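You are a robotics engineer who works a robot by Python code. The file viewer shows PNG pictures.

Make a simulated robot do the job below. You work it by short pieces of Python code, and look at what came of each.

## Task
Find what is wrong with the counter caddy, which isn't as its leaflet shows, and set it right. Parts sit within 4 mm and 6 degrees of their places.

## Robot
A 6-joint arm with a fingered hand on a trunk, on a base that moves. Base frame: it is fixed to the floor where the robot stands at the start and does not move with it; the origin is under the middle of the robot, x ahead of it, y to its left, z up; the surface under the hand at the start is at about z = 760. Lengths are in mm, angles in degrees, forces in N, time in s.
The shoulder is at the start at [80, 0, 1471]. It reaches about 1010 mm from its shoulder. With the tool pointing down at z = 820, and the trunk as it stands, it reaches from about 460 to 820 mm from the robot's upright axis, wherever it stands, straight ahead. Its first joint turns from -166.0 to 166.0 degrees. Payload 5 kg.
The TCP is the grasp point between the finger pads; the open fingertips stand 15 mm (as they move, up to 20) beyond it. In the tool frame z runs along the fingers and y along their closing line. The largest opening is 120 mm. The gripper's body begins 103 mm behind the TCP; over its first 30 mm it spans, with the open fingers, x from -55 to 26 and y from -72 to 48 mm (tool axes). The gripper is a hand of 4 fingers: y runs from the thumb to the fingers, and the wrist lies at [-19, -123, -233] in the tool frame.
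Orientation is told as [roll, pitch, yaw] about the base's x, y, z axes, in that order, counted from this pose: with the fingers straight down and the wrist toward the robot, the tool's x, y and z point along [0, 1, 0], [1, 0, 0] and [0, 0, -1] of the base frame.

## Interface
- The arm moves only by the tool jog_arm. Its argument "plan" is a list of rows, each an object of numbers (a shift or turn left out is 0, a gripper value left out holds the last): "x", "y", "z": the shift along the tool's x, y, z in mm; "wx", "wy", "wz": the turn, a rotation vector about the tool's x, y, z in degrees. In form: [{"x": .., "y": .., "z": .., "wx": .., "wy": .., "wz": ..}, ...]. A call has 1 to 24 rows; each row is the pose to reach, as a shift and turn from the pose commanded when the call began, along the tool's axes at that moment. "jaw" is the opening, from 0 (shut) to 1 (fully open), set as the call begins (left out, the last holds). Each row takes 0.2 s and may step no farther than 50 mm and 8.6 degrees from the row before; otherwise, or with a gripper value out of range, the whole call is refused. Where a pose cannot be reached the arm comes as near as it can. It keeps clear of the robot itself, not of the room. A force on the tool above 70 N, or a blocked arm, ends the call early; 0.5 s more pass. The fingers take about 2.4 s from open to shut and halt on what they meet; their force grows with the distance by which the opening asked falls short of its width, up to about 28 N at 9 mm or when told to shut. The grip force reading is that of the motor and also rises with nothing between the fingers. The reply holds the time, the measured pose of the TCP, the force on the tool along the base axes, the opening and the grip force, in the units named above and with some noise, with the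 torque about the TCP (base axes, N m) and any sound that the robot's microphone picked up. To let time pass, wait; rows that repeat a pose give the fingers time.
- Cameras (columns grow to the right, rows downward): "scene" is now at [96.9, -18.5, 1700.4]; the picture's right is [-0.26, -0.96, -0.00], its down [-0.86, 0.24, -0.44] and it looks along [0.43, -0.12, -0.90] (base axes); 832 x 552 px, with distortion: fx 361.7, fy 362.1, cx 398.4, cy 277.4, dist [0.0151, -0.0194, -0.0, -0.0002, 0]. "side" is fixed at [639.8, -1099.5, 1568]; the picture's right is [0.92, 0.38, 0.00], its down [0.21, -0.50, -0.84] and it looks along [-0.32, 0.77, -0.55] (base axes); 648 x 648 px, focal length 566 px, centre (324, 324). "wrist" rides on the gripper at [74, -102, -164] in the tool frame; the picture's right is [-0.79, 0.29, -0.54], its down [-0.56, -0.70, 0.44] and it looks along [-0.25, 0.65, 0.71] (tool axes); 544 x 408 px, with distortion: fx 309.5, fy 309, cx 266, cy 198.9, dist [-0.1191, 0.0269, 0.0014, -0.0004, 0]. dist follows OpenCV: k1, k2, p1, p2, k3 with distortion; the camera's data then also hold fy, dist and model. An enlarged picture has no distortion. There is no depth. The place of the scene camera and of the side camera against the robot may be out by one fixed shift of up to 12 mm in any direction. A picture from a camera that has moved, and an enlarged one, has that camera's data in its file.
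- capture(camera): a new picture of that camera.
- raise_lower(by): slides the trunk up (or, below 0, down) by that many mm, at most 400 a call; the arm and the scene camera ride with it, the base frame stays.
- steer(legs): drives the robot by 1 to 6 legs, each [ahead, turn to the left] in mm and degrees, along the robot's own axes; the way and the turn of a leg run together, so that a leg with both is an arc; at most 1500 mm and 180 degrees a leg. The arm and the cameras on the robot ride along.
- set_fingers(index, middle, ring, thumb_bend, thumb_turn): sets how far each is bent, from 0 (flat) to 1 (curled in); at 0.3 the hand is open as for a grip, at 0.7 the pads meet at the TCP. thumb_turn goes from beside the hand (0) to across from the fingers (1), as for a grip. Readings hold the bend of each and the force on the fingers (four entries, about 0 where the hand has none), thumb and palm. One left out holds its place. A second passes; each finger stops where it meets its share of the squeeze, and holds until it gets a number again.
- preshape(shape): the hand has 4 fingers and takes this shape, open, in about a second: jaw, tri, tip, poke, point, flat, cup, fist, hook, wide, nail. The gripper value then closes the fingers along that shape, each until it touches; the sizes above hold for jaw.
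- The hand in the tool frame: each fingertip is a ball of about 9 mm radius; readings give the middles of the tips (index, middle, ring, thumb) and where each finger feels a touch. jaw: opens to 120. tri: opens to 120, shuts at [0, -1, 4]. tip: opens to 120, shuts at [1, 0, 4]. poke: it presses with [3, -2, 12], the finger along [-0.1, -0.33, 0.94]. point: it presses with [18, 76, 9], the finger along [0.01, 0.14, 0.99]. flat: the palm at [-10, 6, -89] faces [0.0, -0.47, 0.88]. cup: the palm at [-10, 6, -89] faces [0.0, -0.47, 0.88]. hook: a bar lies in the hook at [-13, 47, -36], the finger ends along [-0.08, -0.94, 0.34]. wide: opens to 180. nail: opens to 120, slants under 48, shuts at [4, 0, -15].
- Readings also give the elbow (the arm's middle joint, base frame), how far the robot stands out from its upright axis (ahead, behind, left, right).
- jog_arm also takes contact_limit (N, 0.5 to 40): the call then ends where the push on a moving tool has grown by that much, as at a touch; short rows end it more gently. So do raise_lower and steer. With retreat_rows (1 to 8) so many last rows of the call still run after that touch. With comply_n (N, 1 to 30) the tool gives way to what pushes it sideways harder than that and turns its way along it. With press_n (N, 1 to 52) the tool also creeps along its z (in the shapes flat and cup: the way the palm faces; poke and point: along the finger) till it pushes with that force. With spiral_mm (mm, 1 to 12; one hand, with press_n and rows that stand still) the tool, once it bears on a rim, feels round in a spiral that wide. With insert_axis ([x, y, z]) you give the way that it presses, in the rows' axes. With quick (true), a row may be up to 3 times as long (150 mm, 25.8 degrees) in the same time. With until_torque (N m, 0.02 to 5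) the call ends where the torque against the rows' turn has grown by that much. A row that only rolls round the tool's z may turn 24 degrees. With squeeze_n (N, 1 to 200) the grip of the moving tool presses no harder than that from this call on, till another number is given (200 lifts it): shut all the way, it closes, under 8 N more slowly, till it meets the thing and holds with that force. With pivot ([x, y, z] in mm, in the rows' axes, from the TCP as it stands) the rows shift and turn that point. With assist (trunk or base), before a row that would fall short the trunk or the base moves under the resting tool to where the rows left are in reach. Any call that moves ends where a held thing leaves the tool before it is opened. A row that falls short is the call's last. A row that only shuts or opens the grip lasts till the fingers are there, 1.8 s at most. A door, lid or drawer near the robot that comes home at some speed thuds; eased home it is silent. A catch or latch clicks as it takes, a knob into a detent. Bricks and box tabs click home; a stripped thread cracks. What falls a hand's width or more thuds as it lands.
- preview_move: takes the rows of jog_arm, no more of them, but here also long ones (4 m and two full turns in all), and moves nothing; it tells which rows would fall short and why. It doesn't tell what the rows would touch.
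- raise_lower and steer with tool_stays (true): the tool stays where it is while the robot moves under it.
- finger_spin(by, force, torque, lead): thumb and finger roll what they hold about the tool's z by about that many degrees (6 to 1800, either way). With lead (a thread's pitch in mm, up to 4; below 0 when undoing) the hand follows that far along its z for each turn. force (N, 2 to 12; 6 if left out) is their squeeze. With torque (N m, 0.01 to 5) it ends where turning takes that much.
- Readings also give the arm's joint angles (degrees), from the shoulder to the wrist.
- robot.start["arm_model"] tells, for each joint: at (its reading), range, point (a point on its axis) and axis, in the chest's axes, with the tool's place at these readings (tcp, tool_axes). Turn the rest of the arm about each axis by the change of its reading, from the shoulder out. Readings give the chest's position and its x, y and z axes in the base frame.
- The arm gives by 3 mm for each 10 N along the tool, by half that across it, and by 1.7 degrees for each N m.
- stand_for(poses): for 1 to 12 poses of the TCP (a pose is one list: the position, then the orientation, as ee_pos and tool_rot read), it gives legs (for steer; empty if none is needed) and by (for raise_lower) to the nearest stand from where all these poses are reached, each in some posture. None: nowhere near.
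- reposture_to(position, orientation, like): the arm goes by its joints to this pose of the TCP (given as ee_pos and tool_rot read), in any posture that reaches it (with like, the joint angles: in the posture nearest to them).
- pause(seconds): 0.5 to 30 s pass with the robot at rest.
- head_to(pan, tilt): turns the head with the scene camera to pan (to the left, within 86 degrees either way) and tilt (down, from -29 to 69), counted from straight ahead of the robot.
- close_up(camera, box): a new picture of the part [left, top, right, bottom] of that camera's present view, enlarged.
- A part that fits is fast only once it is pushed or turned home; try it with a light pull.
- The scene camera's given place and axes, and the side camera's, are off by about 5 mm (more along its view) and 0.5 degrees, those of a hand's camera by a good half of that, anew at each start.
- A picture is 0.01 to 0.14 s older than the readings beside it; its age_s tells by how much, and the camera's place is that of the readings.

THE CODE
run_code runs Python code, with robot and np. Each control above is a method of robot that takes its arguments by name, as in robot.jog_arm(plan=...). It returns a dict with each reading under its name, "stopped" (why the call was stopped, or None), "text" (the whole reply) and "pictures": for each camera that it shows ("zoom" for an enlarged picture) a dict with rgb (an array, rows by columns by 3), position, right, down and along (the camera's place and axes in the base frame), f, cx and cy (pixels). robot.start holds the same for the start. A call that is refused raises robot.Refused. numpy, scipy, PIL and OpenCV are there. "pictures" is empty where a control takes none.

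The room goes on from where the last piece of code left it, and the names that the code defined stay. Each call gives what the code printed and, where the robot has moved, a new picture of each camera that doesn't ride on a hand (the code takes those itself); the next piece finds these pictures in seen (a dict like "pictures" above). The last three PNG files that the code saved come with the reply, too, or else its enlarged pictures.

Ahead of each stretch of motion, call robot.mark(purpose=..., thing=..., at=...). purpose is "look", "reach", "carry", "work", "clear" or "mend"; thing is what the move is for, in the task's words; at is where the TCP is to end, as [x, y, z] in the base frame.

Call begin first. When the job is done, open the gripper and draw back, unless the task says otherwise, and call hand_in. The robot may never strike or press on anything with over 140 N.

Request:
begin()

```text
The code runs in /workdir/runs/start0.
time: 0.0
ee_pos: [667.2, -260.4, 1008.0]
tool_rot: [-0.1, -0.1, 0.0]
wrist_force: [0.1, 0.1, -0.1]
moment: [0.04, 0.01, 0.02]
opening: 119.6
grasp_force: 0.0
shape: jaw
bend: [0.3, 0.3, 0.3, 0.3, 0.97]
finger forces: [0.0, 0.0, 0.0, 0.1, 0.0, 0.0]
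fingertips: [[7.9, 68.8, 3.9], [-14.4, 69.2, 5.1], [-36.4, 69.3, 0.5], [0.3, -69.0, 2.0]]
joint angles: [31.0, 26.8, 0.0, 89.4, 18.2, -83.7, -27.7]
elbow: [265.4, -115.0, 1124.4]
trunk travel left (down, up): [-750.0, 90.0]
robot x, y, heading: [-4.5, 0.4, 0.3]
stands out: [758.0, 296.0, 338.0, 338.0]
chest position: [0.3, 0.5, 1470.4]
chest axes: [[1.0, 0.0, -0.0001], [0.0, 1.0, 0.0001], [0.0001, -0.0001, 1.0]]
head pan, tilt: [-15.4, 63.6]
at 0 s; pictures: scene, side
```

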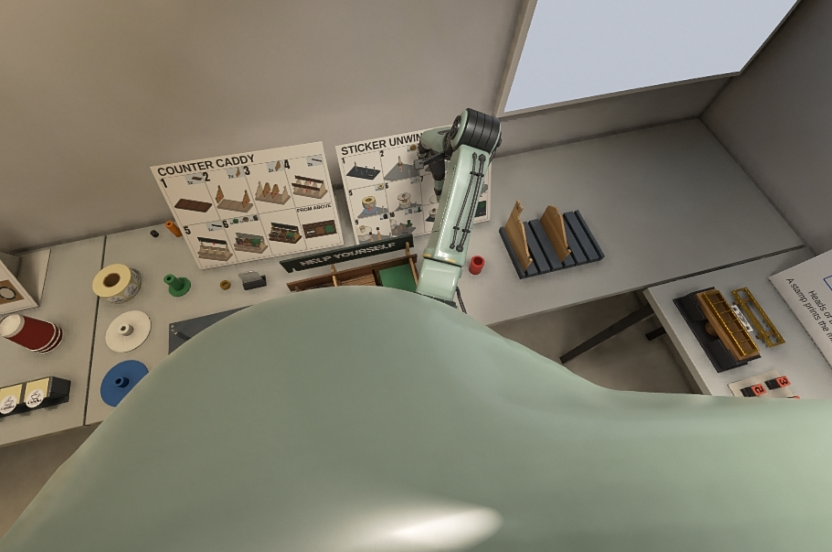

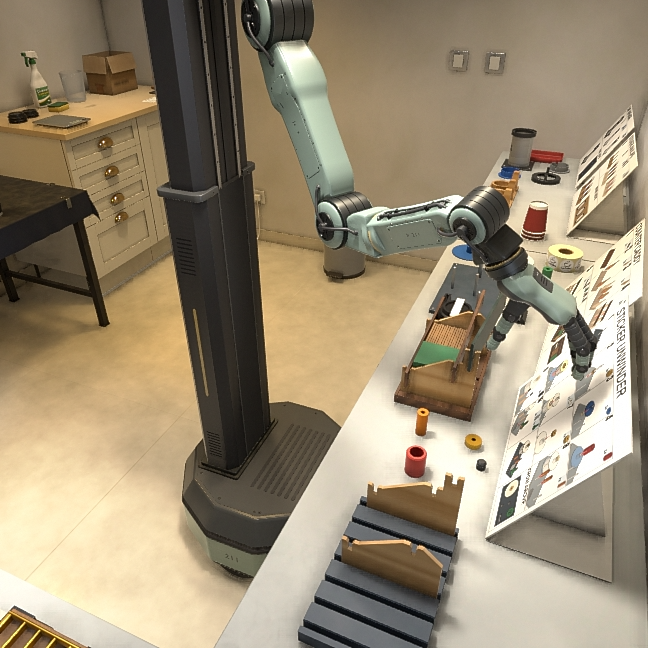

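```python
from PIL import Image
import json
def save(p,name,scale=1):
    im=Image.fromarray(np.asarray(p['rgb']).astype(np.uint8))
    if scale!=1: im=im.resize((int(im.width*scale),int(im.height*scale)),Image.LANCZOS)
    im.save(name)
print({k:v for k,v in robot.start.items() if k not in('pictures','text')})
z=robot.close_up(camera='scene',box=[145,135,350,275]); save(z['pictures']['zoom'],'a.png'); print(z['text'])
z=robot.close_up(camera='side',box=[380,280,520,430]); save(z['pictures']['zoom'],'b.png')
z=robot.capture(camera='wrist'); save(z['pictures']['wrist'],'c.png',2)
print({k:v for k,v in z['pictures']['wrist'].items() if k!='rgb'})
```

```text
{'stopped': None, 'time': 0.0, 'ee_pos': [667.2, -260.4, 1008.0], 'tool_rot': [-0.1, -0.1, 0.0], 'wrist_force': [0.1, 0.1, -0.1], 'moment': [0.04, 0.01, 0.02], 'opening': 119.6, 'grasp_force': 0.0, 'shape': 'jaw', 'bend': [0.3, 0.3, 0.3, 0.3, 0.97], 'finger forces': [0.0, 0.0, 0.0, 0.1, 0.0, 0.0], 'fingertips': [[7.9, 68.8, 3.9], [-14.4, 69.2, 5.1], [-36.4, 69.3, 0.5], [0.3, -69.0, 2.0]], 'joint angles': [31.0, 26.8, 0.0, 89.4, 18.2, -83.7, -27.7], 'elbow': [265.4, -115.0, 1124.4], 'trunk travel left (down, up)': [-750.0, 90.0], 'robot x, y, heading': [-4.5, 0.4, 0.3], 'stands out': [758.0, 296.0, 338.0, 338.0], 'chest position': [0.3, 0.5, 1470.4], 'chest axes': [[1.0, 0.0, -0.0001], [0.0, 1.0, 0.0001], [0.0001, -0.0001, 1.0]], 'head pan, tilt': [-15.4, 63.6], 'arm_model': {'at': [31.05, 26.84, 0.0, 89.4, 18.17, -83.71, -27.74], 'range': [[-164.0, 164.0], [-66.0, 124.0], [0.0, 0.0], [2.0, 147.0], [-164.0, 164.0], [-115.0, 115.0], [-172.0, 172.0]], 'point': [[79.9, 0.1, 105.1], [79.9, 0.1, 0.1], [127.1, -28.3, -108.9], [267.0, -112.5, -345.7], [365.2, -171.7, -332.3], [542.8, -278.6, -230.1], [584.9, -278.6, -286.0]],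 'axis': [[0.0001, -0.0001, -1.0], [-0.5158, -0.8567, 0.0], [0.0, 0.0, 0.0], [-0.5158, -0.8567, 0.0], [0.7684, -0.4626, 0.4422], [-0.3719, -0.8851, -0.2797], [0.6018, -0.0005, -0.7986]], 'slides': [False, False, False, False, False, False, False], 'tcp': [665.8, -259.3, -463.1], 'tool_axes': [[0.0002, 1.0, -0.0005], [1.0, -0.0002, 0.0], [0.0, -0.0005, -1.0]]}}
3.94 times; it has an f, cx and cy of its own
{'position': array([ 563.8, -185.6, 1170.7]), 'right': array([ 0.2895, -0.789 ,  0.5419]), 'down': array([-0.6999, -0.5607, -0.4425]), 'along': array([ 0.6529, -0.2513, -0.7146]), 'f': 309.5, 'cx': 266.0, 'cy': 198.9, 'fy': 309.0, 'dist': array([-0.1191,  0.0269,  0.0014, -0.0004,  0.    ]), 'model': 'radial', 'age_s': 0.033}
at 0 s; pictures: a.png, b.png, c.png
```

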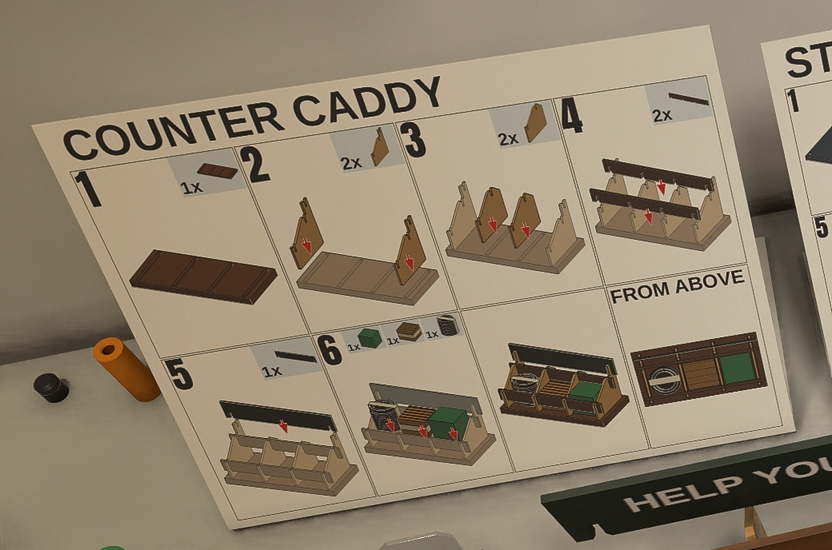

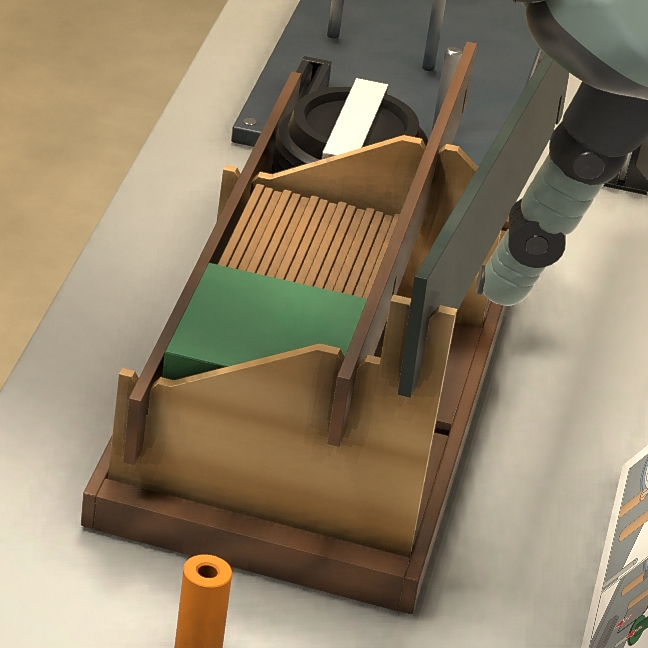

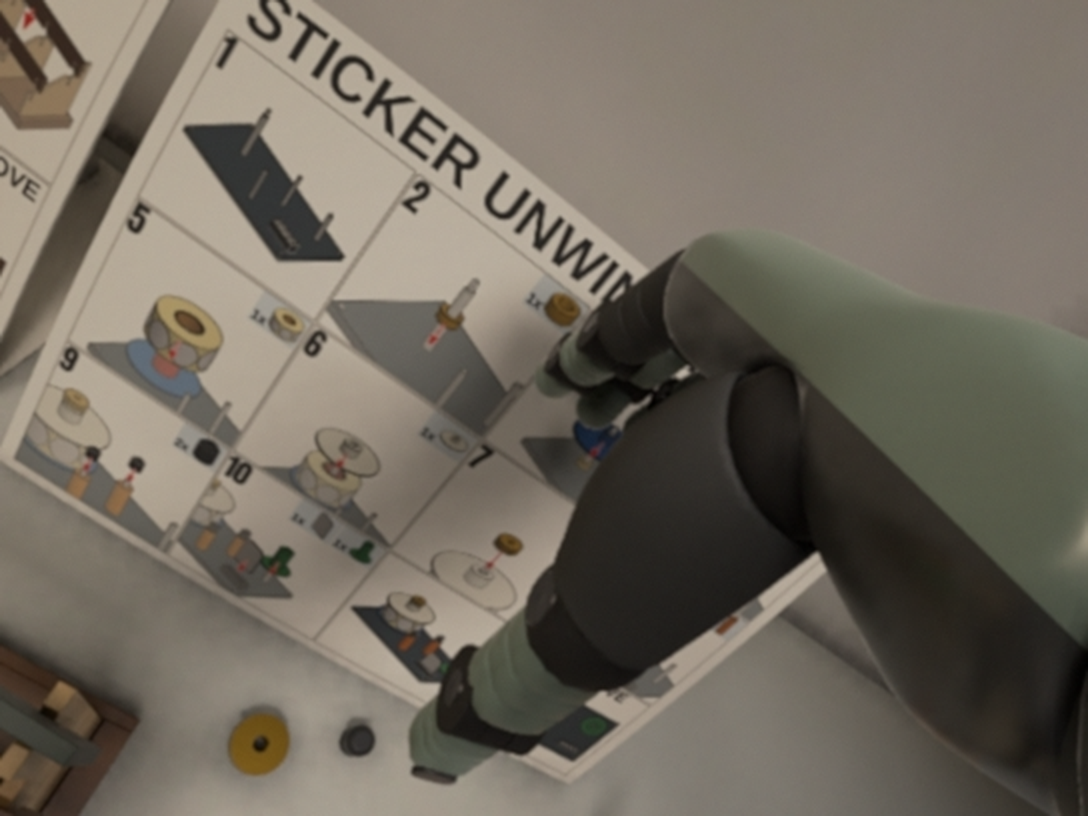

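```python
z=robot.close_up(camera='scene',box=[165,160,255,220]); save(z['pictures']['zoom'],'a.png',1.5)
z=robot.close_up(camera='scene',box=[240,150,335,213]); save(z['pictures']['zoom'],'b.png',1.5)
z=robot.close_up(camera='scene',box=[255,200,345,260]); save(z['pictures']['zoom'],'c.png',1.5)
```

```text
at 0 s; pictures: a.png, b.png, c.png
```

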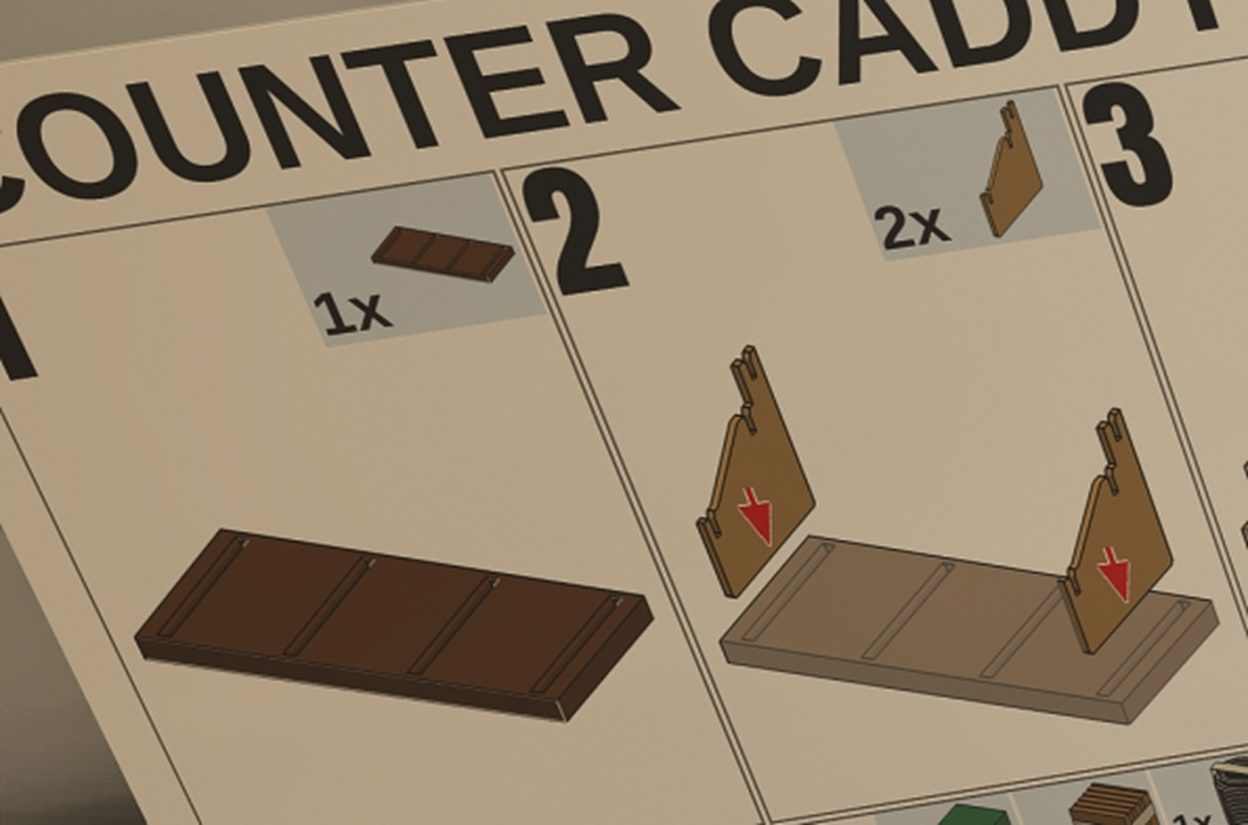

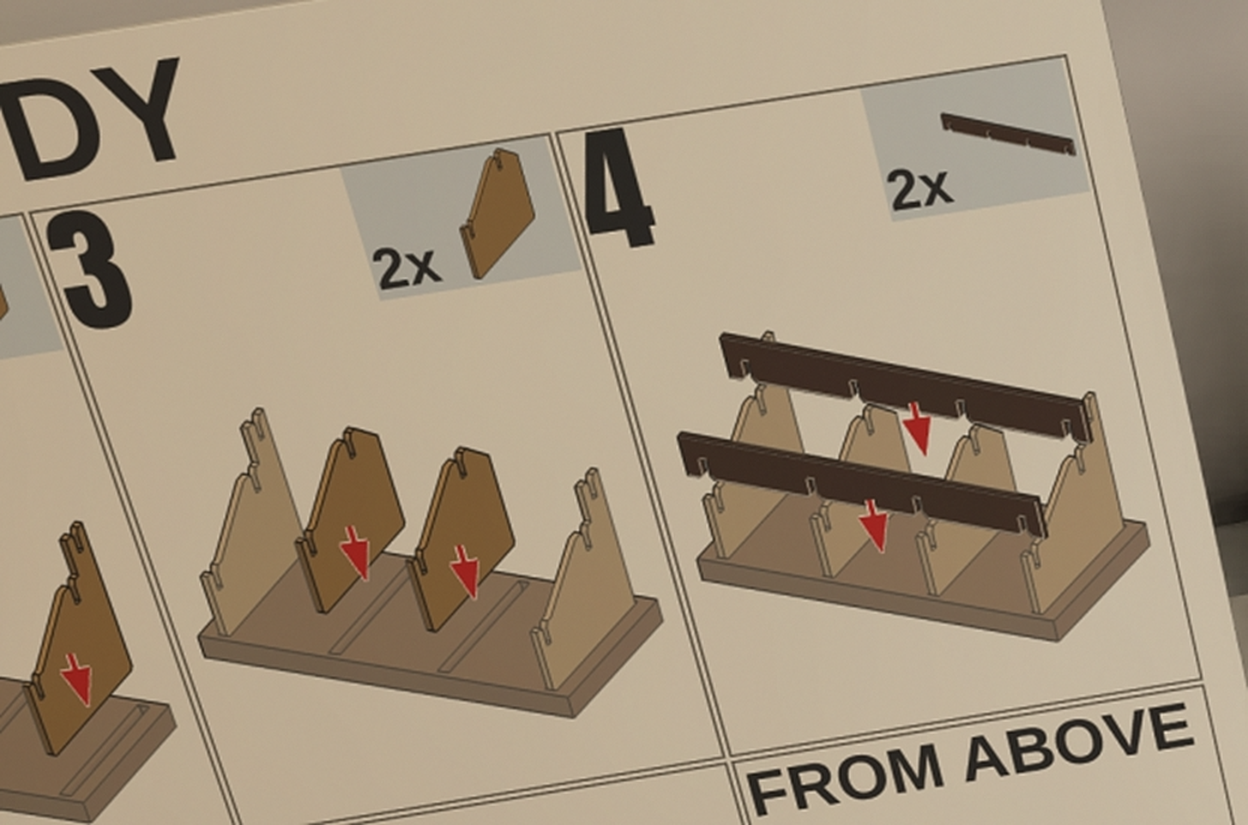

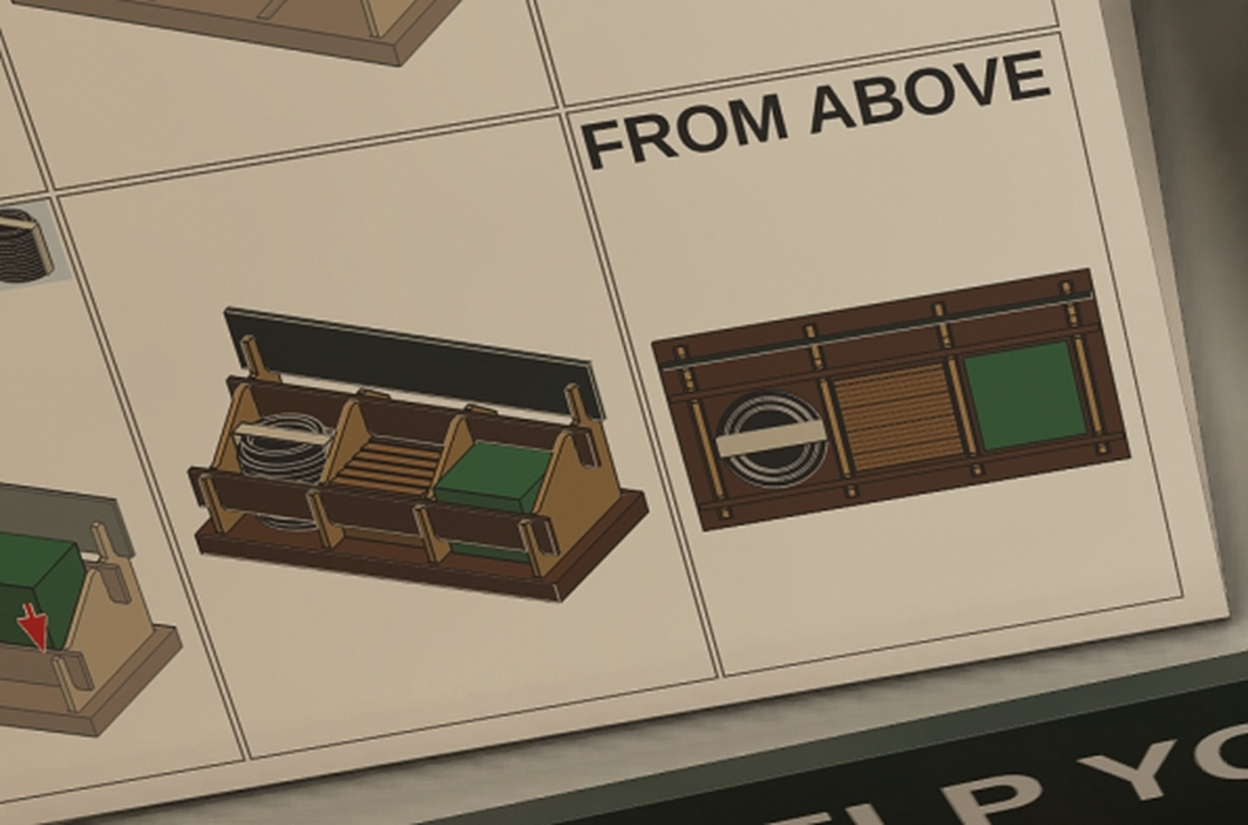

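```python
z=robot.close_up(camera='scene',box=[185,210,275,270]); save(z['pictures']['zoom'],'a.png',1.5)
z=robot.close_up(camera='scene',box=[270,215,430,321]); save(z['pictures']['zoom'],'b.png',1.5)
z=robot.close_up(camera='side',box=[295,460,480,645]); save(z['pictures']['zoom'],'c.png',1.5)
```

```text
at 0 s; pictures: a.png, b.png, c.png
```

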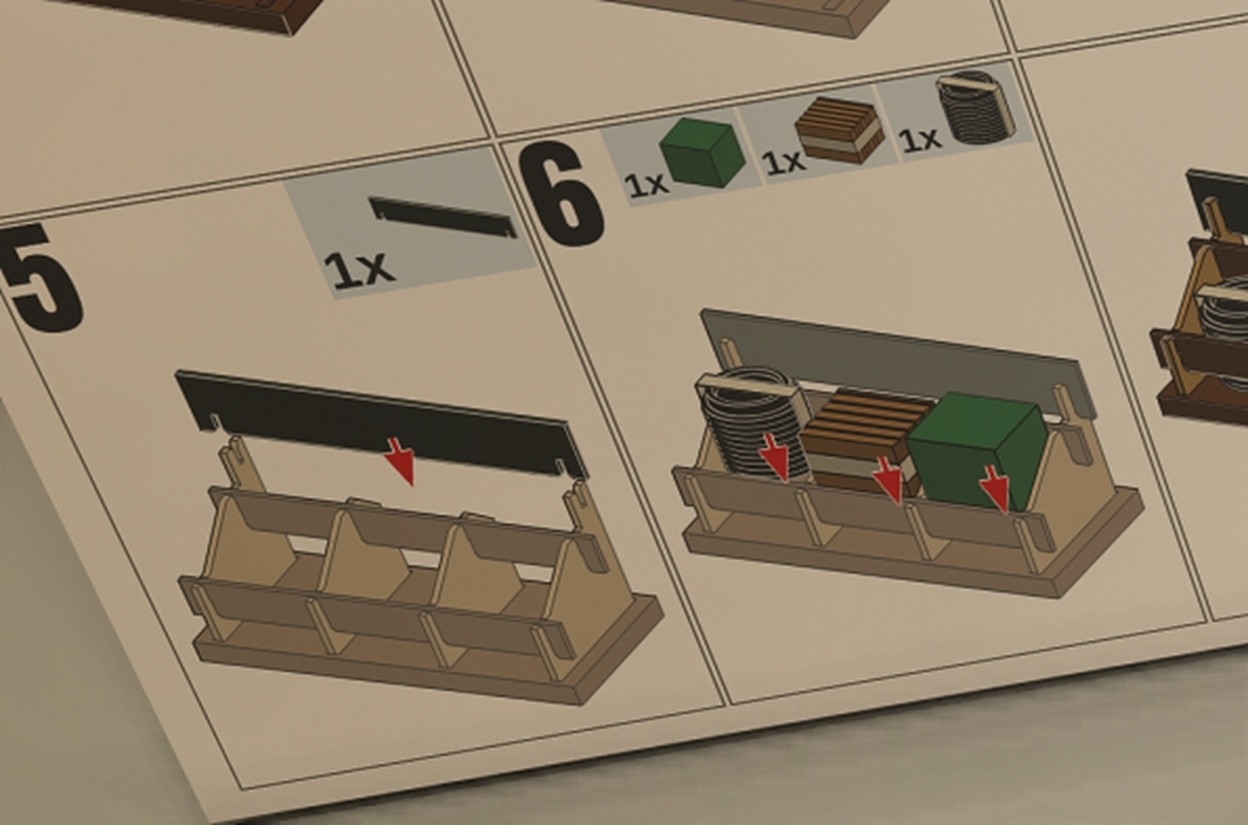

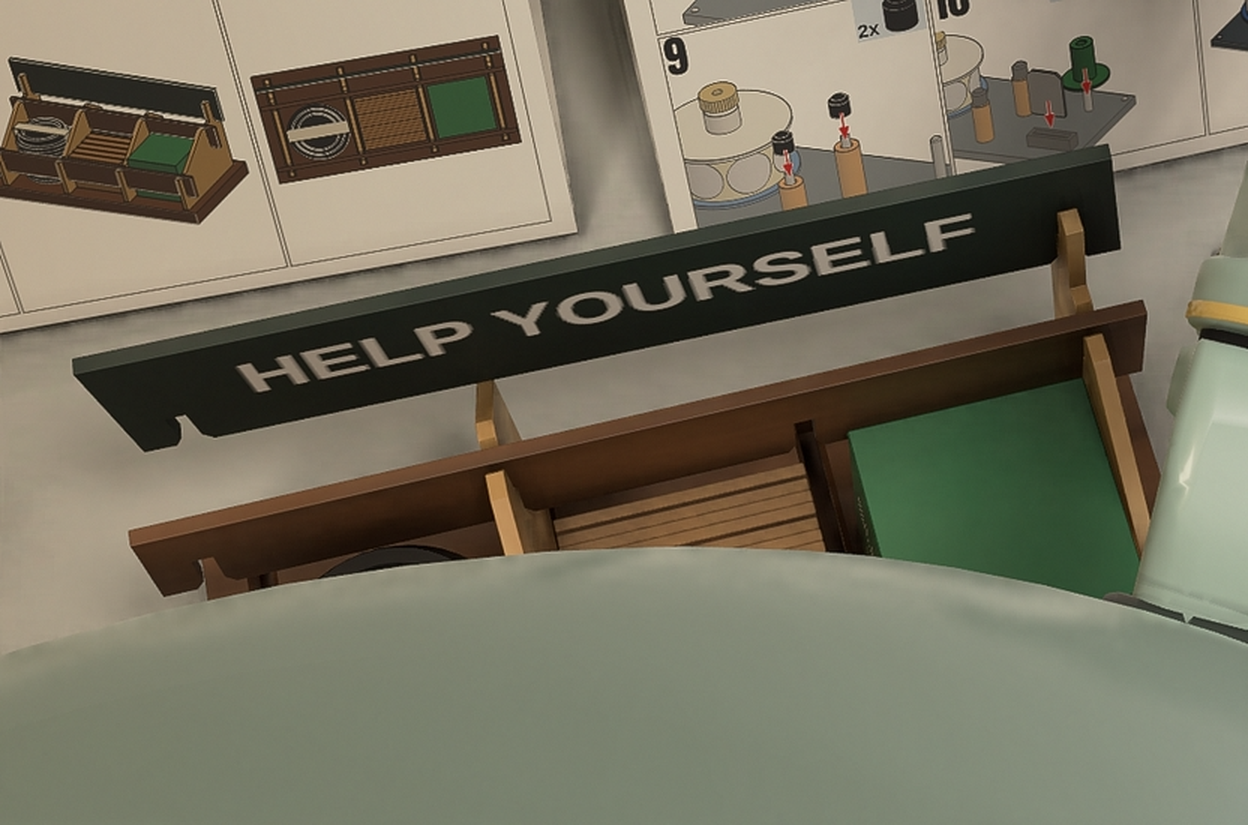

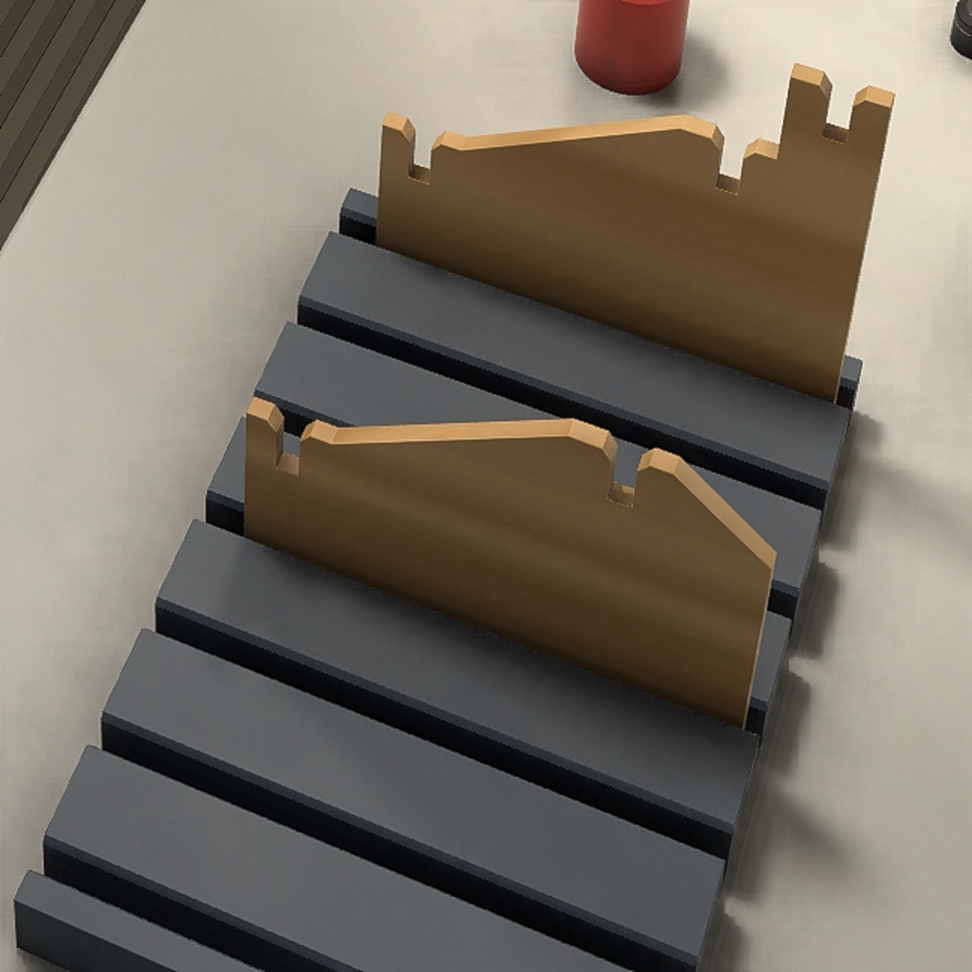

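```python
import cv2
from PIL import ImageDraw
from scipy.spatial.transform import Rotation as Rot
from scipy.optimize import least_squares
P={}
def zoom(cam,box,key,scale=1.5,fn=None):
    z=robot.close_up(camera=cam,box=box)['pictures']['zoom']; P[key]=z
    if fn: save(z,fn,scale)
    return z
def Kd(p):
    K=np.array([[p['f'],0,p['cx']],[0,p.get('fy',p['f']),p['cy']],[0,0,1.]])
    d=np.array(p['dist'],float) if p.get('dist') is not None else np.zeros(5)
    return K,d
def ray(p,u,v):
    K,d=Kd(p)
    n=cv2.undistortPointsIter(np.array([[[u,v]]],float),K,d,None,None,(3,50,1e-9))[0,0]
    r=n[0]*np.array(p['right'])+n[1]*np.array(p['down'])+np.array(p['along'])
    return np.array(p['position'],float),r/np.linalg.norm(r)
def onz(p,u,v,z):
    o,r=ray(p,u,v); return o+r*(z-o[2])/r[2]
def proj(p,X):
    X=np.atleast_2d(np.array(X,float))-np.array(p['position'])
    C=np.stack([X@np.array(p['right']),X@np.array(p['down']),X@np.array(p['along'])],1)
    K,d=Kd(p)
    return cv2.projectPoints(C,np.zeros(3),np.zeros(3),K,d)[0][:,0]
def tri(*rays):
    A=np.zeros((3,3));b=np.zeros(3)
    for o,r in rays:
        M=np.eye(3)-np.outer(r,r);A+=M;b+=M@o
    X=np.linalg.solve(A,b)
    return X,[round(float(np.linalg.norm(np.cross(X-o,r))),1) for o,r in rays]
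np.set_printoptions(precision=1,suppress=True)
zoom('side',[385,315,500,430],'s1',1.5,'a.png')
zoom('side',[415,270,523,378],'s2',1.5,'b.png')
zoom('scene',[480,190,620,283],'r1',1.5,'c.png')
for k in P: print(k,{a:b for a,b in P[k].items() if a!='rgb'},P[k]['rgb'].shape)
```

```text
s1 {'position': array([  639.8, -1099.5,  1568. ]), 'right': array([0.9, 0.4, 0. ]), 'down': array([ 0.2, -0.5, -0.8]), 'along': array([-0.3,  0.8, -0.5]), 'f': 3186.9, 'cx': -343.7, 'cy': 50.7, 'age_s': 0.042} (648, 648, 3)
s2 {'position': array([  639.8, -1099.5,  1568. ]), 'right': array([0.9, 0.4, 0. ]), 'down': array([ 0.2, -0.5, -0.8]), 'along': array([-0.3,  0.8, -0.5]), 'f': 3393.5, 'cx': -546.0, 'cy': 324.0, 'age_s': 0.042} (648, 648, 3)
r1 {'position': array([  96.9,  -18.5, 1700.4]), 'right': array([-0.3, -1. , -0. ]), 'down': array([-0.9,  0.2, -0.4]), 'along': array([ 0.4, -0.1, -0.9]), 'f': 2147.0, 'cx': -481.9, 'cy': 517.3, 'age_s': 0.038} (550, 832, 3)
at 0 s; pictures: a.png, b.png, c.png
```

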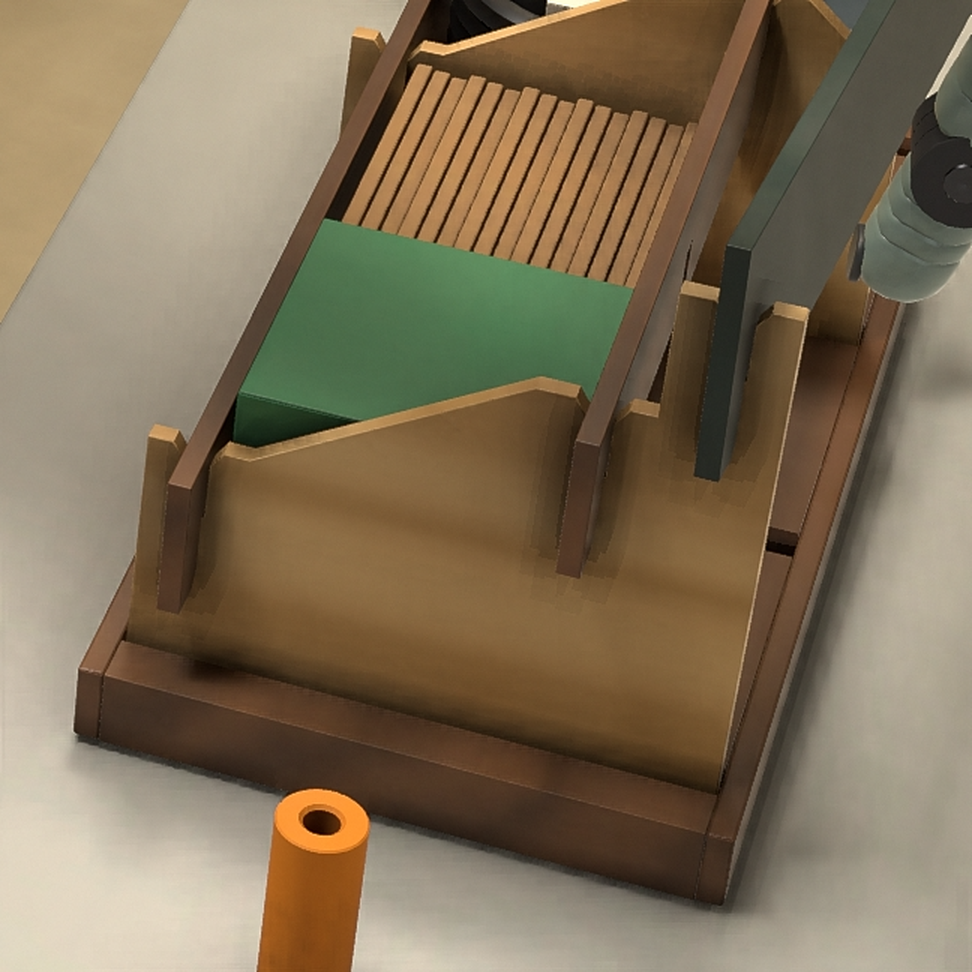

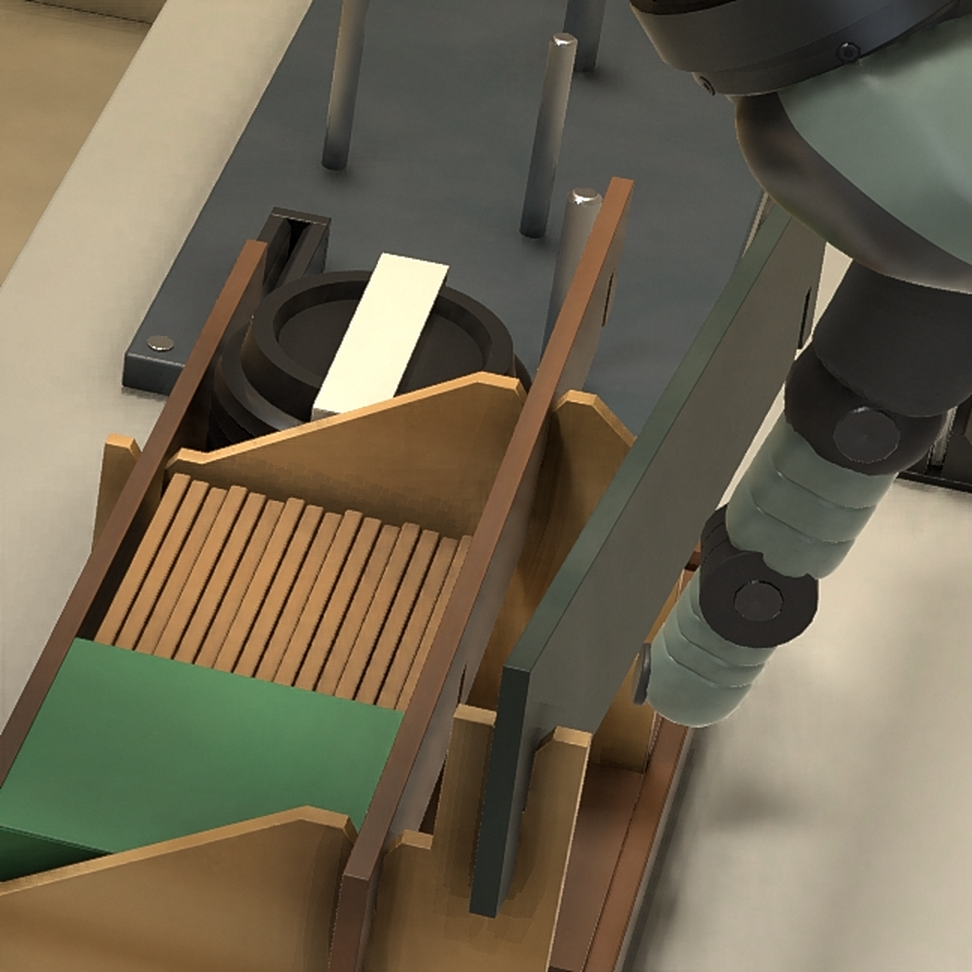

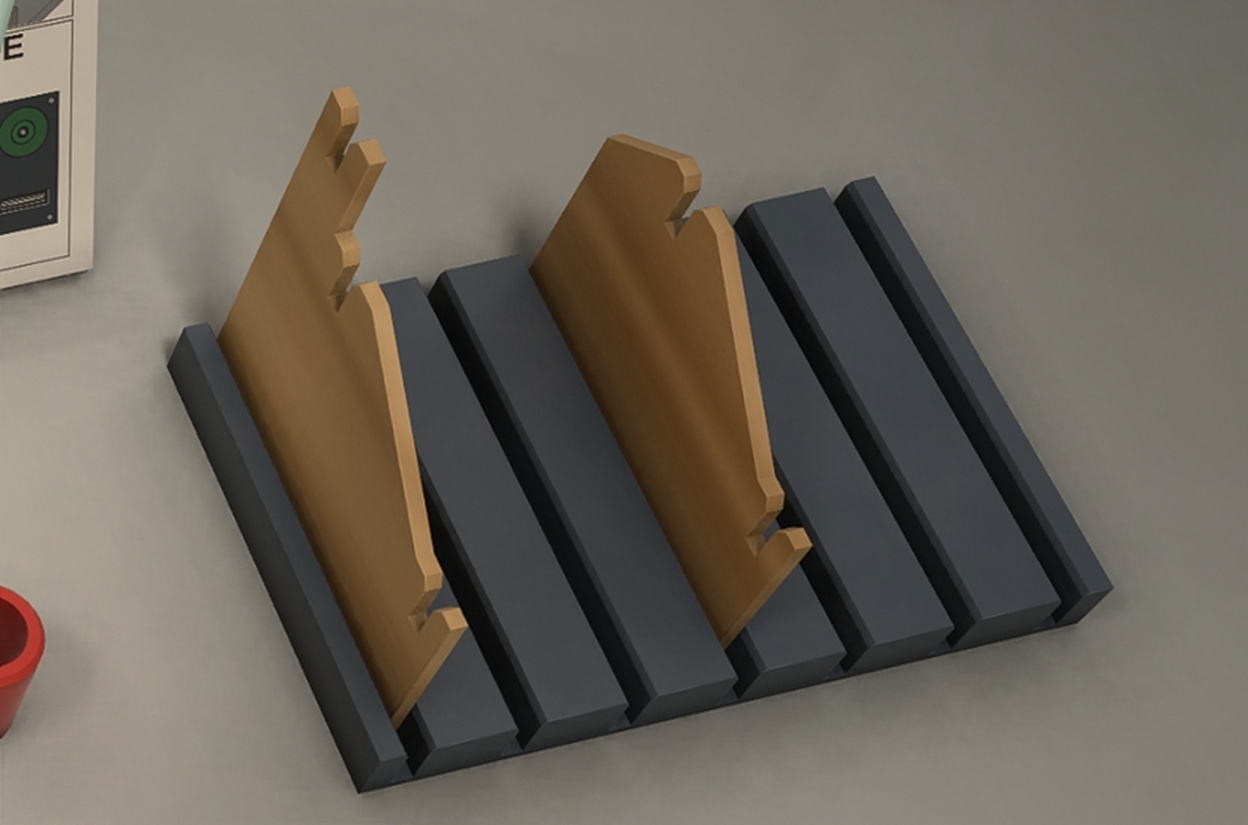

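```python
zoom('scene',[270,215,430,321],'c1')
zoom('side',[295,460,480,645],'r2')
def R_(k,u,v,s=1.5): return ray(P[k],(u+.5)/s-.5,(v+.5)/s-.5)
def Z_(k,u,v,z,s=1.5): return onz(P[k],(u+.5)/s-.5,(v+.5)/s-.5,z)
print('sign top right front',tri(R_('c1',1110,153),R_('s1',727,246)))
print('sign bottom right front',tri(R_('c1',1120,249),R_('s1',695,476)))
print('back rail top right front',tri(R_('c1',1147,310),R_('s1',577,441)))
print('back rail bot right front',tri(R_('c1',1144,371),R_('s1',557,573)))
print('back rail top left front',tri(R_('c1',130,544),R_('s2',613,178)))
print('rack: end top back',tri(R_('r1',350,88),R_('r2',893,101)))
print('rack: end top front tab',tri(R_('r1',468,628),R_('r2',383,123)))
print('rack: div top front tab',tri(R_('r1',812,546),R_('r2',247,412)))
print('rack: div back corner',tri(R_('r1',624,135),R_('r2',772,569)))
print('rack: corner front left top',tri(R_('r1',380,764),R_('r2',351,188)))
print('rack: corner back left top',tri(R_('r1',186,329),R_('r2',862,360)))
print('rack: corner front right top',tri(R_('r1',1113,588),R_('r2',16,899)))
for u,v in [(75,736),(724,906)]: print('base bottom',Z_('s1',u,v,760))
```

```text
sign top right front (array([ 559.4, -181.1,  950.6]), [0.3, 0.3])
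sign bottom right front (array([ 560.7, -186.6,  889.3]), [1.3, 1.3])
back rail top right front (array([ 533.6, -187.9,  892.6]), [0.9, 0.9])
back rail bot right front (array([ 533. , -188.1,  853.1]), [1.8, 1.8])
back rail top left front (array([536.9, 146.8, 892.1]), [0.4, 0.4])
rack: end top back (array([ 608.8, -493. ,  923.1]), [2.6, 2.6])
rack: end top front tab (array([ 460.6, -490.4,  846.7]), [2.9, 2.9])
rack: div top front tab (array([ 459. , -603.9,  847.1]), [3.0, 3.0])
rack: div back corner (array([ 607.1, -606.7,  863.3]), [2.6, 2.6])
rack: corner front left top (array([ 446.2, -473.4,  791.4]), [3.0, 3.0])
rack: corner back left top (array([ 614. , -477.2,  793.6]), [2.4, 2.4])
rack: corner front right top (array([ 442.2, -727.1,  792.9]), [3.7, 3.7])
base bottom [ 420.8 -180.6  760. ]
base bottom [ 585.6 -180.2  760. ]
at 0 s; pictures: 014_zoom.png, 015_zoom.png
```

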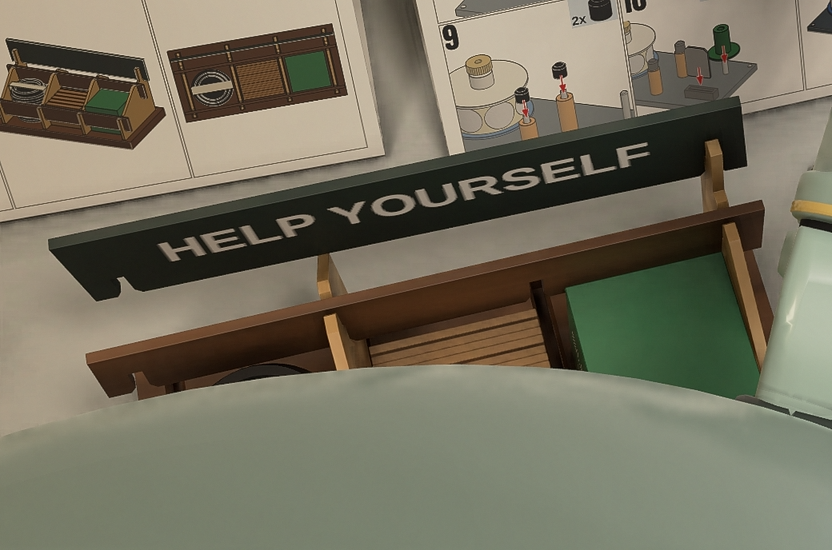

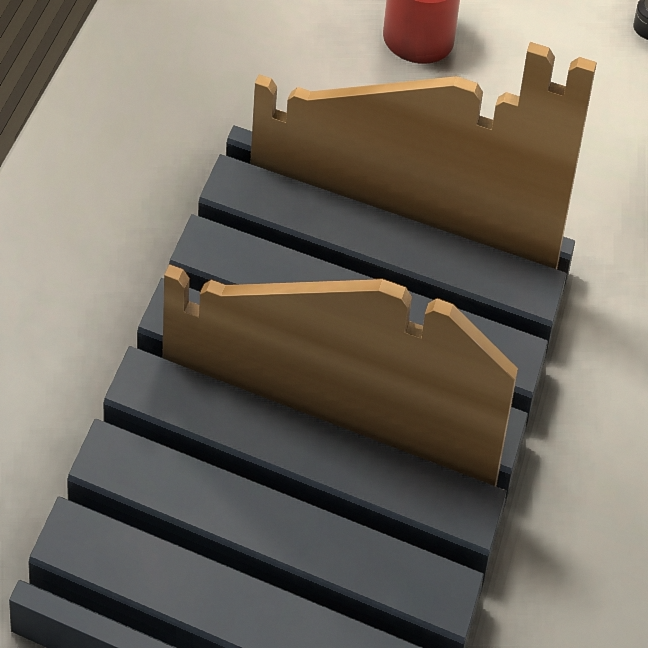

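```python
AM=robot.start['arm_model']
q0=np.array(AM['at']); PT=np.array(AM['point']); AX=np.array(AM['axis']); RNG=np.array(AM['range'])
T0=np.array(AM['tcp']); A0=np.array(AM['tool_axes']).T
RB=np.array([[0,1,0],[1,0,0],[0,0,-1.]]).T
def Rof(rpy): return Rot.from_euler('xyz',rpy,degrees=True).as_matrix()@RB
def rpyof(R): return Rot.from_matrix(R@RB.T).as_euler('xyz',degrees=True)
JI=[0,1,3,4,5,6]
def fk(q,full=False):
    R=np.eye(3);t=np.zeros(3);pts=[]
    for i in range(7):
        pts.append(R@PT[i]+t)
        if i==2: continue
        Ri=Rot.from_rotvec(AX[i]/np.linalg.norm(AX[i])*np.radians(q[i]-q0[i])).as_matrix()
        t=R@(PT[i]-Ri@PT[i])+t; R=R@Ri
    if full: return R@T0+t,R@A0,np.array(pts)
    return R@T0+t,R@A0
def ik(p,R,chest,qi,head=0):
    Rc=Rot.from_euler('z',head,degrees=True).as_matrix()
    pl=Rc.T@(np.array(p)-np.array(chest)); Rl=Rc.T@R
    def f(x):
        q=np.zeros(7);q[JI]=x;a,b=fk(q)
        return np.r_[a-pl,200*Rot.from_matrix(b@Rl.T).as_rotvec()]
    s=least_squares(f,np.clip(np.array(qi)[JI],RNG[JI,0]+.1,RNG[JI,1]-.1),bounds=(RNG[JI,0],RNG[JI,1]))
    q=np.zeros(7);q[JI]=s.x
    return q,np.linalg.norm(s.fun)
poses={'sign':([563,-10,938],0),'signup':([563,-10,1010],0),'back':([537,-10,882],0),'front':([440,-10,843],0),'frontup':([440,-10,960],0),
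 'slot2':([480,-528,826],-90),'slot7':([520,-718,806],-90),'slot7up':([520,-718,950],-90),'endr':([545,-490,865],-90),'endc':([520,130,875],-90),'endcup':([520,130,1010],-90),'divc':([520,-69,875],-90),'divcup':([520,-69,1010],-90)}
for dz in [0,-100,-200,-300]:
    print('dz',dz)
    for k,(p,y) in poses.items():
        q,e=ik(p,Rof([0,0,y]),[0.3,.5,1470.4+dz],q0)
        print('  ',k,q,round(e,1),'elbow',fk(q,True)[2][3]+[0,0,1470+dz])
zoom('side',[470,240,620,390],'h1',1.5,'a.png')
```

```text
dz 0
   sign [  4.8  -0.3   0.  115.2   2.9 -78.   -4.4] 0.0 elbow [ 116.2   -2.9 1062.7]
   signup [  4.8   4.1   0.  123.3   2.9 -90.5  -3.8] 0.0 elbow [ 147.3   -5.5 1066.8]
   back [  5.1  -5.8   0.  111.3   3.3 -68.6  -5.3] 0.0 elbow [  77.2    0.4 1061.1]
   front [  7.2 -20.1   0.  116.8   5.  -60.   -8.3] 0.0 elbow [ -22.6   13.1 1074.4]
   frontup [  7.2 -16.8   0.  134.4   4.4 -80.9  -6.5] 0.0 elbow [   0.2   10.2 1069.1]
   slot2 [ 46.8  27.2   0.   57.9 -28.5 -59.7  52.1] 0.0 elbow [ 230.9 -160.8 1125.8]
   slot7 [ 56.   51.3   0.   11.9 -38.7 -26.2  62.6] 81.4 elbow [ 271.  -283.3 1245.5]
   slot7up [ 55.2  62.    0.   11.9 -29.4 -41.5  51.2] 24.6 elbow [ 295.7 -309.7 1312.9]
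   endr [ 39.5  30.1   0.   59.7 -30.2 -67.3  56.7] 0.0 elbow [ 263.3 -151.2 1137.3]
   endc [ -31.    15.4    0.    84.   -35.1 -115.   109.8] 4.1 elbow [ 204.8   75.  1087.9]
   endcup [ -31.8   10.4    0.   108.4  -43.3 -115.    95.6] 66.3 elbow [ 174.7   58.8 1076.6]
   divc [  -7.2    6.4    0.    96.4  -38.1 -104.6   87.9] 0.0 elbow [ 163.    10.7 1069.8]
   divcup [  -7.4    8.5    0.   115.   -43.7 -115.    73.4] 21.6 elbow [ 177.6   12.8 1073.2]
dz -100
   sign [  4.8   6.4   0.  126.    2.9 -95.5  -3.5] 0.0 elbow [163.7  -6.9 969.9]
   signup [   4.8   14.1    0.   131.4    3.  -108.5   -2.8] 0.0 elbow [215.9 -11.2 984.6]
   back [  5.1  -1.4   0.  124.3   3.1 -86.1  -4.3] 0.0 elbow [108.7  -2.5 962.1]
   front [  7.2 -17.7   0.  132.1   4.4 -77.6  -6.7] 0.0 elbow [ -6.2  11.  970.4]
   frontup [   7.2   -7.3    0.   146.3    4.4 -102.2   -4.8] 0.0 elbow [ 66.6   1.8 961.3]
   slot2 [ 46.8  26.4   0.   76.1 -25.2 -75.2  43.7] 0.0 elbow [ 227.6 -157.3 1022.7]
   slot7 [ 55.4  58.5   0.   11.9 -31.7 -36.4  54.3] 38.9 elbow [ 288.5 -302.2 1190.2]
   slot7up [ 54.8  70.1   0.   11.9 -25.7 -53.   45.5] 1.2 elbow [ 308.2 -323.5 1267.9]
   endr [ 39.5  30.6   0.   75.7 -28.  -81.8  48.4] 0.0 elbow [ 265.4 -152.9 1039.3]
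   endc [ -31.3   11.     0.   103.   -40.8 -115.    99.3] 51.9 elbow [178.9  60.4 977.9]
   endcup [ -34.2   11.7    0.   119.7  -53.5 -115.    83.9] 102.5 elbow [179.3  67.6 979.2]
   divc [  -7.2    8.8    0.   110.   -41.9 -115.    76.9] 7.3 elbow [179.4  12.8 973.6]
   divcup [  -9.1   10.3    0.   126.2  -51.1 -115.    62.8] 59.1 elbow [189.3  17.7 976.4]
dz -200
   sign [   4.8   17.6    0.   132.9    3.1 -113.6   -2.6] 0.0 elbow [239.5 -13.2 893.8]
   signup [   5.5   21.3    0.   138.2    4.7 -115.    -1.7] 31.1 elbow [262.9 -17.4 904.8]
   back [   5.1    7.8    0.   133.8    3.2 -104.7   -3.3] 0.0 elbow [173.5  -8.3 872.1]
   front [  7.2  -9.4   0.  144.5   4.4 -98.3  -5.1] 0.0 elbow [ 51.5   3.7 862.1]
   frontup [  11.3    6.1    0.   147.    12.1 -115.    -3.4] 49.3 elbow [160.1 -15.9 869.4]
   slot2 [ 46.8  29.9   0.   87.5 -24.3 -88.7  37.4] 0.0 elbow [ 241.8 -172.4  936.5]
   slot7 [ 54.9  66.5   0.   11.9 -27.1 -48.1  47.8] 10.0 elbow [ 303.4 -318.1 1143.3]
   slot7up [ 54.8  66.6   0.   36.3 -21.3 -72.5  36.1] 0.0 elbow [ 304.3 -317.8 1144.2]
   endr [ 39.5  34.9   0.   85.5 -27.7 -94.3  41.8] 0.0 elbow [ 284.3 -168.5  958.6]
   endc [ -33.1   10.6    0.   116.5  -49.3 -115.    88.3] 90.7 elbow [174.8  62.  877.1]
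   endcup [ -38.4   18.9    0.   124.   -70.7 -115.    67.3] 129.0 elbow [211.9 104.7 897.4]
   divc [  -8.3    9.2    0.   122.9  -47.9 -115.    66.6] 46.6 elbow [182.1  15.  874.4]
   divcup [ -13.2   17.2    0.   131.6  -64.8 -115.    49.1] 89.7 elbow [232.9  35.9 892.5]
dz -300
   sign [   5.9   22.8    0.   139.9    5.6 -115.    -1.3] 44.4 elbow [272.1 -19.8 809.7]
   signup [   8.1   27.7    0.   142.8   10.3 -115.     0.9] 77.0 elbow [301.1 -31.5 827.6]
   back [   5.6   16.4    0.   141.1    4.5 -115.    -2.1] 23.3 elbow [231.3 -14.9 790.5]
   front [   9.9    4.8    0.   147.     9.6 -115.    -3.7] 38.2 elbow [151.6 -12.4 767.7]
   frontup [  26.1   15.2    0.   147.    39.9 -115.     3.4] 105.8 elbow [209.5 -63.3 787.4]
   slot2 [  46.8   36.5    0.    94.2  -24.8 -100.9   31.8] 0.0 elbow [ 267.  -199.3  865.9]
   slot7 [ 54.8  65.7   0.   31.  -22.2 -66.7  38.6] 0.0 elbow [ 303.1 -316.  1037.7]
   slot7up [ 54.8  72.9   0.   39.8 -20.5 -81.6  32.5] 0.0 elbow [ 310.9 -327.1 1087.3]
   endr [  39.5   42.2    0.    90.7  -28.8 -105.3   35.8] 0.0 elbow [ 313.  -192.2  894.5]
   endc [ -36.8   15.6    0.   123.3  -63.8 -115.    73.9] 121.3 elbow [197.2  87.8 788.2]
   endcup [ -42.3   32.4    0.   123.   -91.  -115.    45.3] 137.8 elbow [265.6 168.8 847.2]
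   divc [ -11.5   14.     0.   130.5  -59.1 -115.    54.5] 80.2 elbow [213.3  27.3 784.5]
   divcup [ -17.8   30.7    0.   130.9  -83.6 -115.    30.1] 105.5 elbow [309.3  73.8 839.7]
at 0 s; pictures: a.png
```

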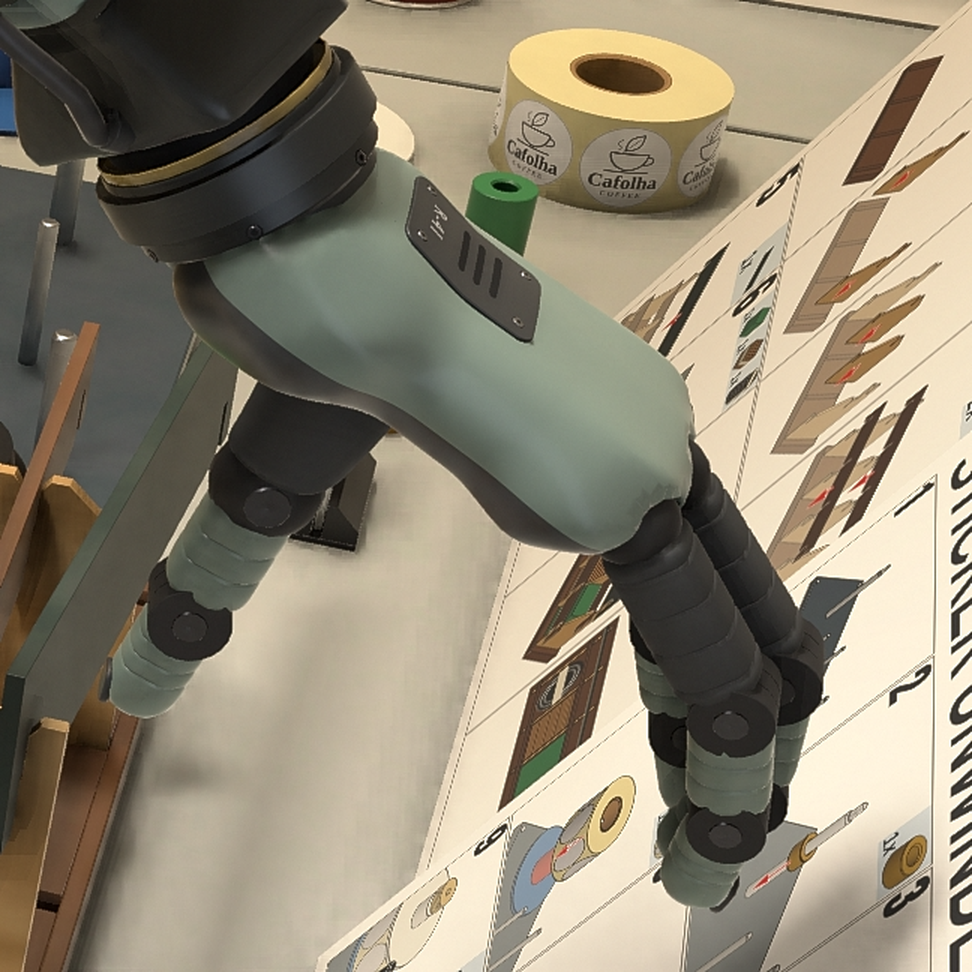

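```python
zoom('side',[362,462,470,570],'r3',2,'a.png')
zoom('side',[295,535,403,643],'r4',2,'b.png')
zoom('scene',[490,215,629,307],'r5',2,'c.png')
```

```text
at 0 s; pictures: a.png, b.png, c.png
```

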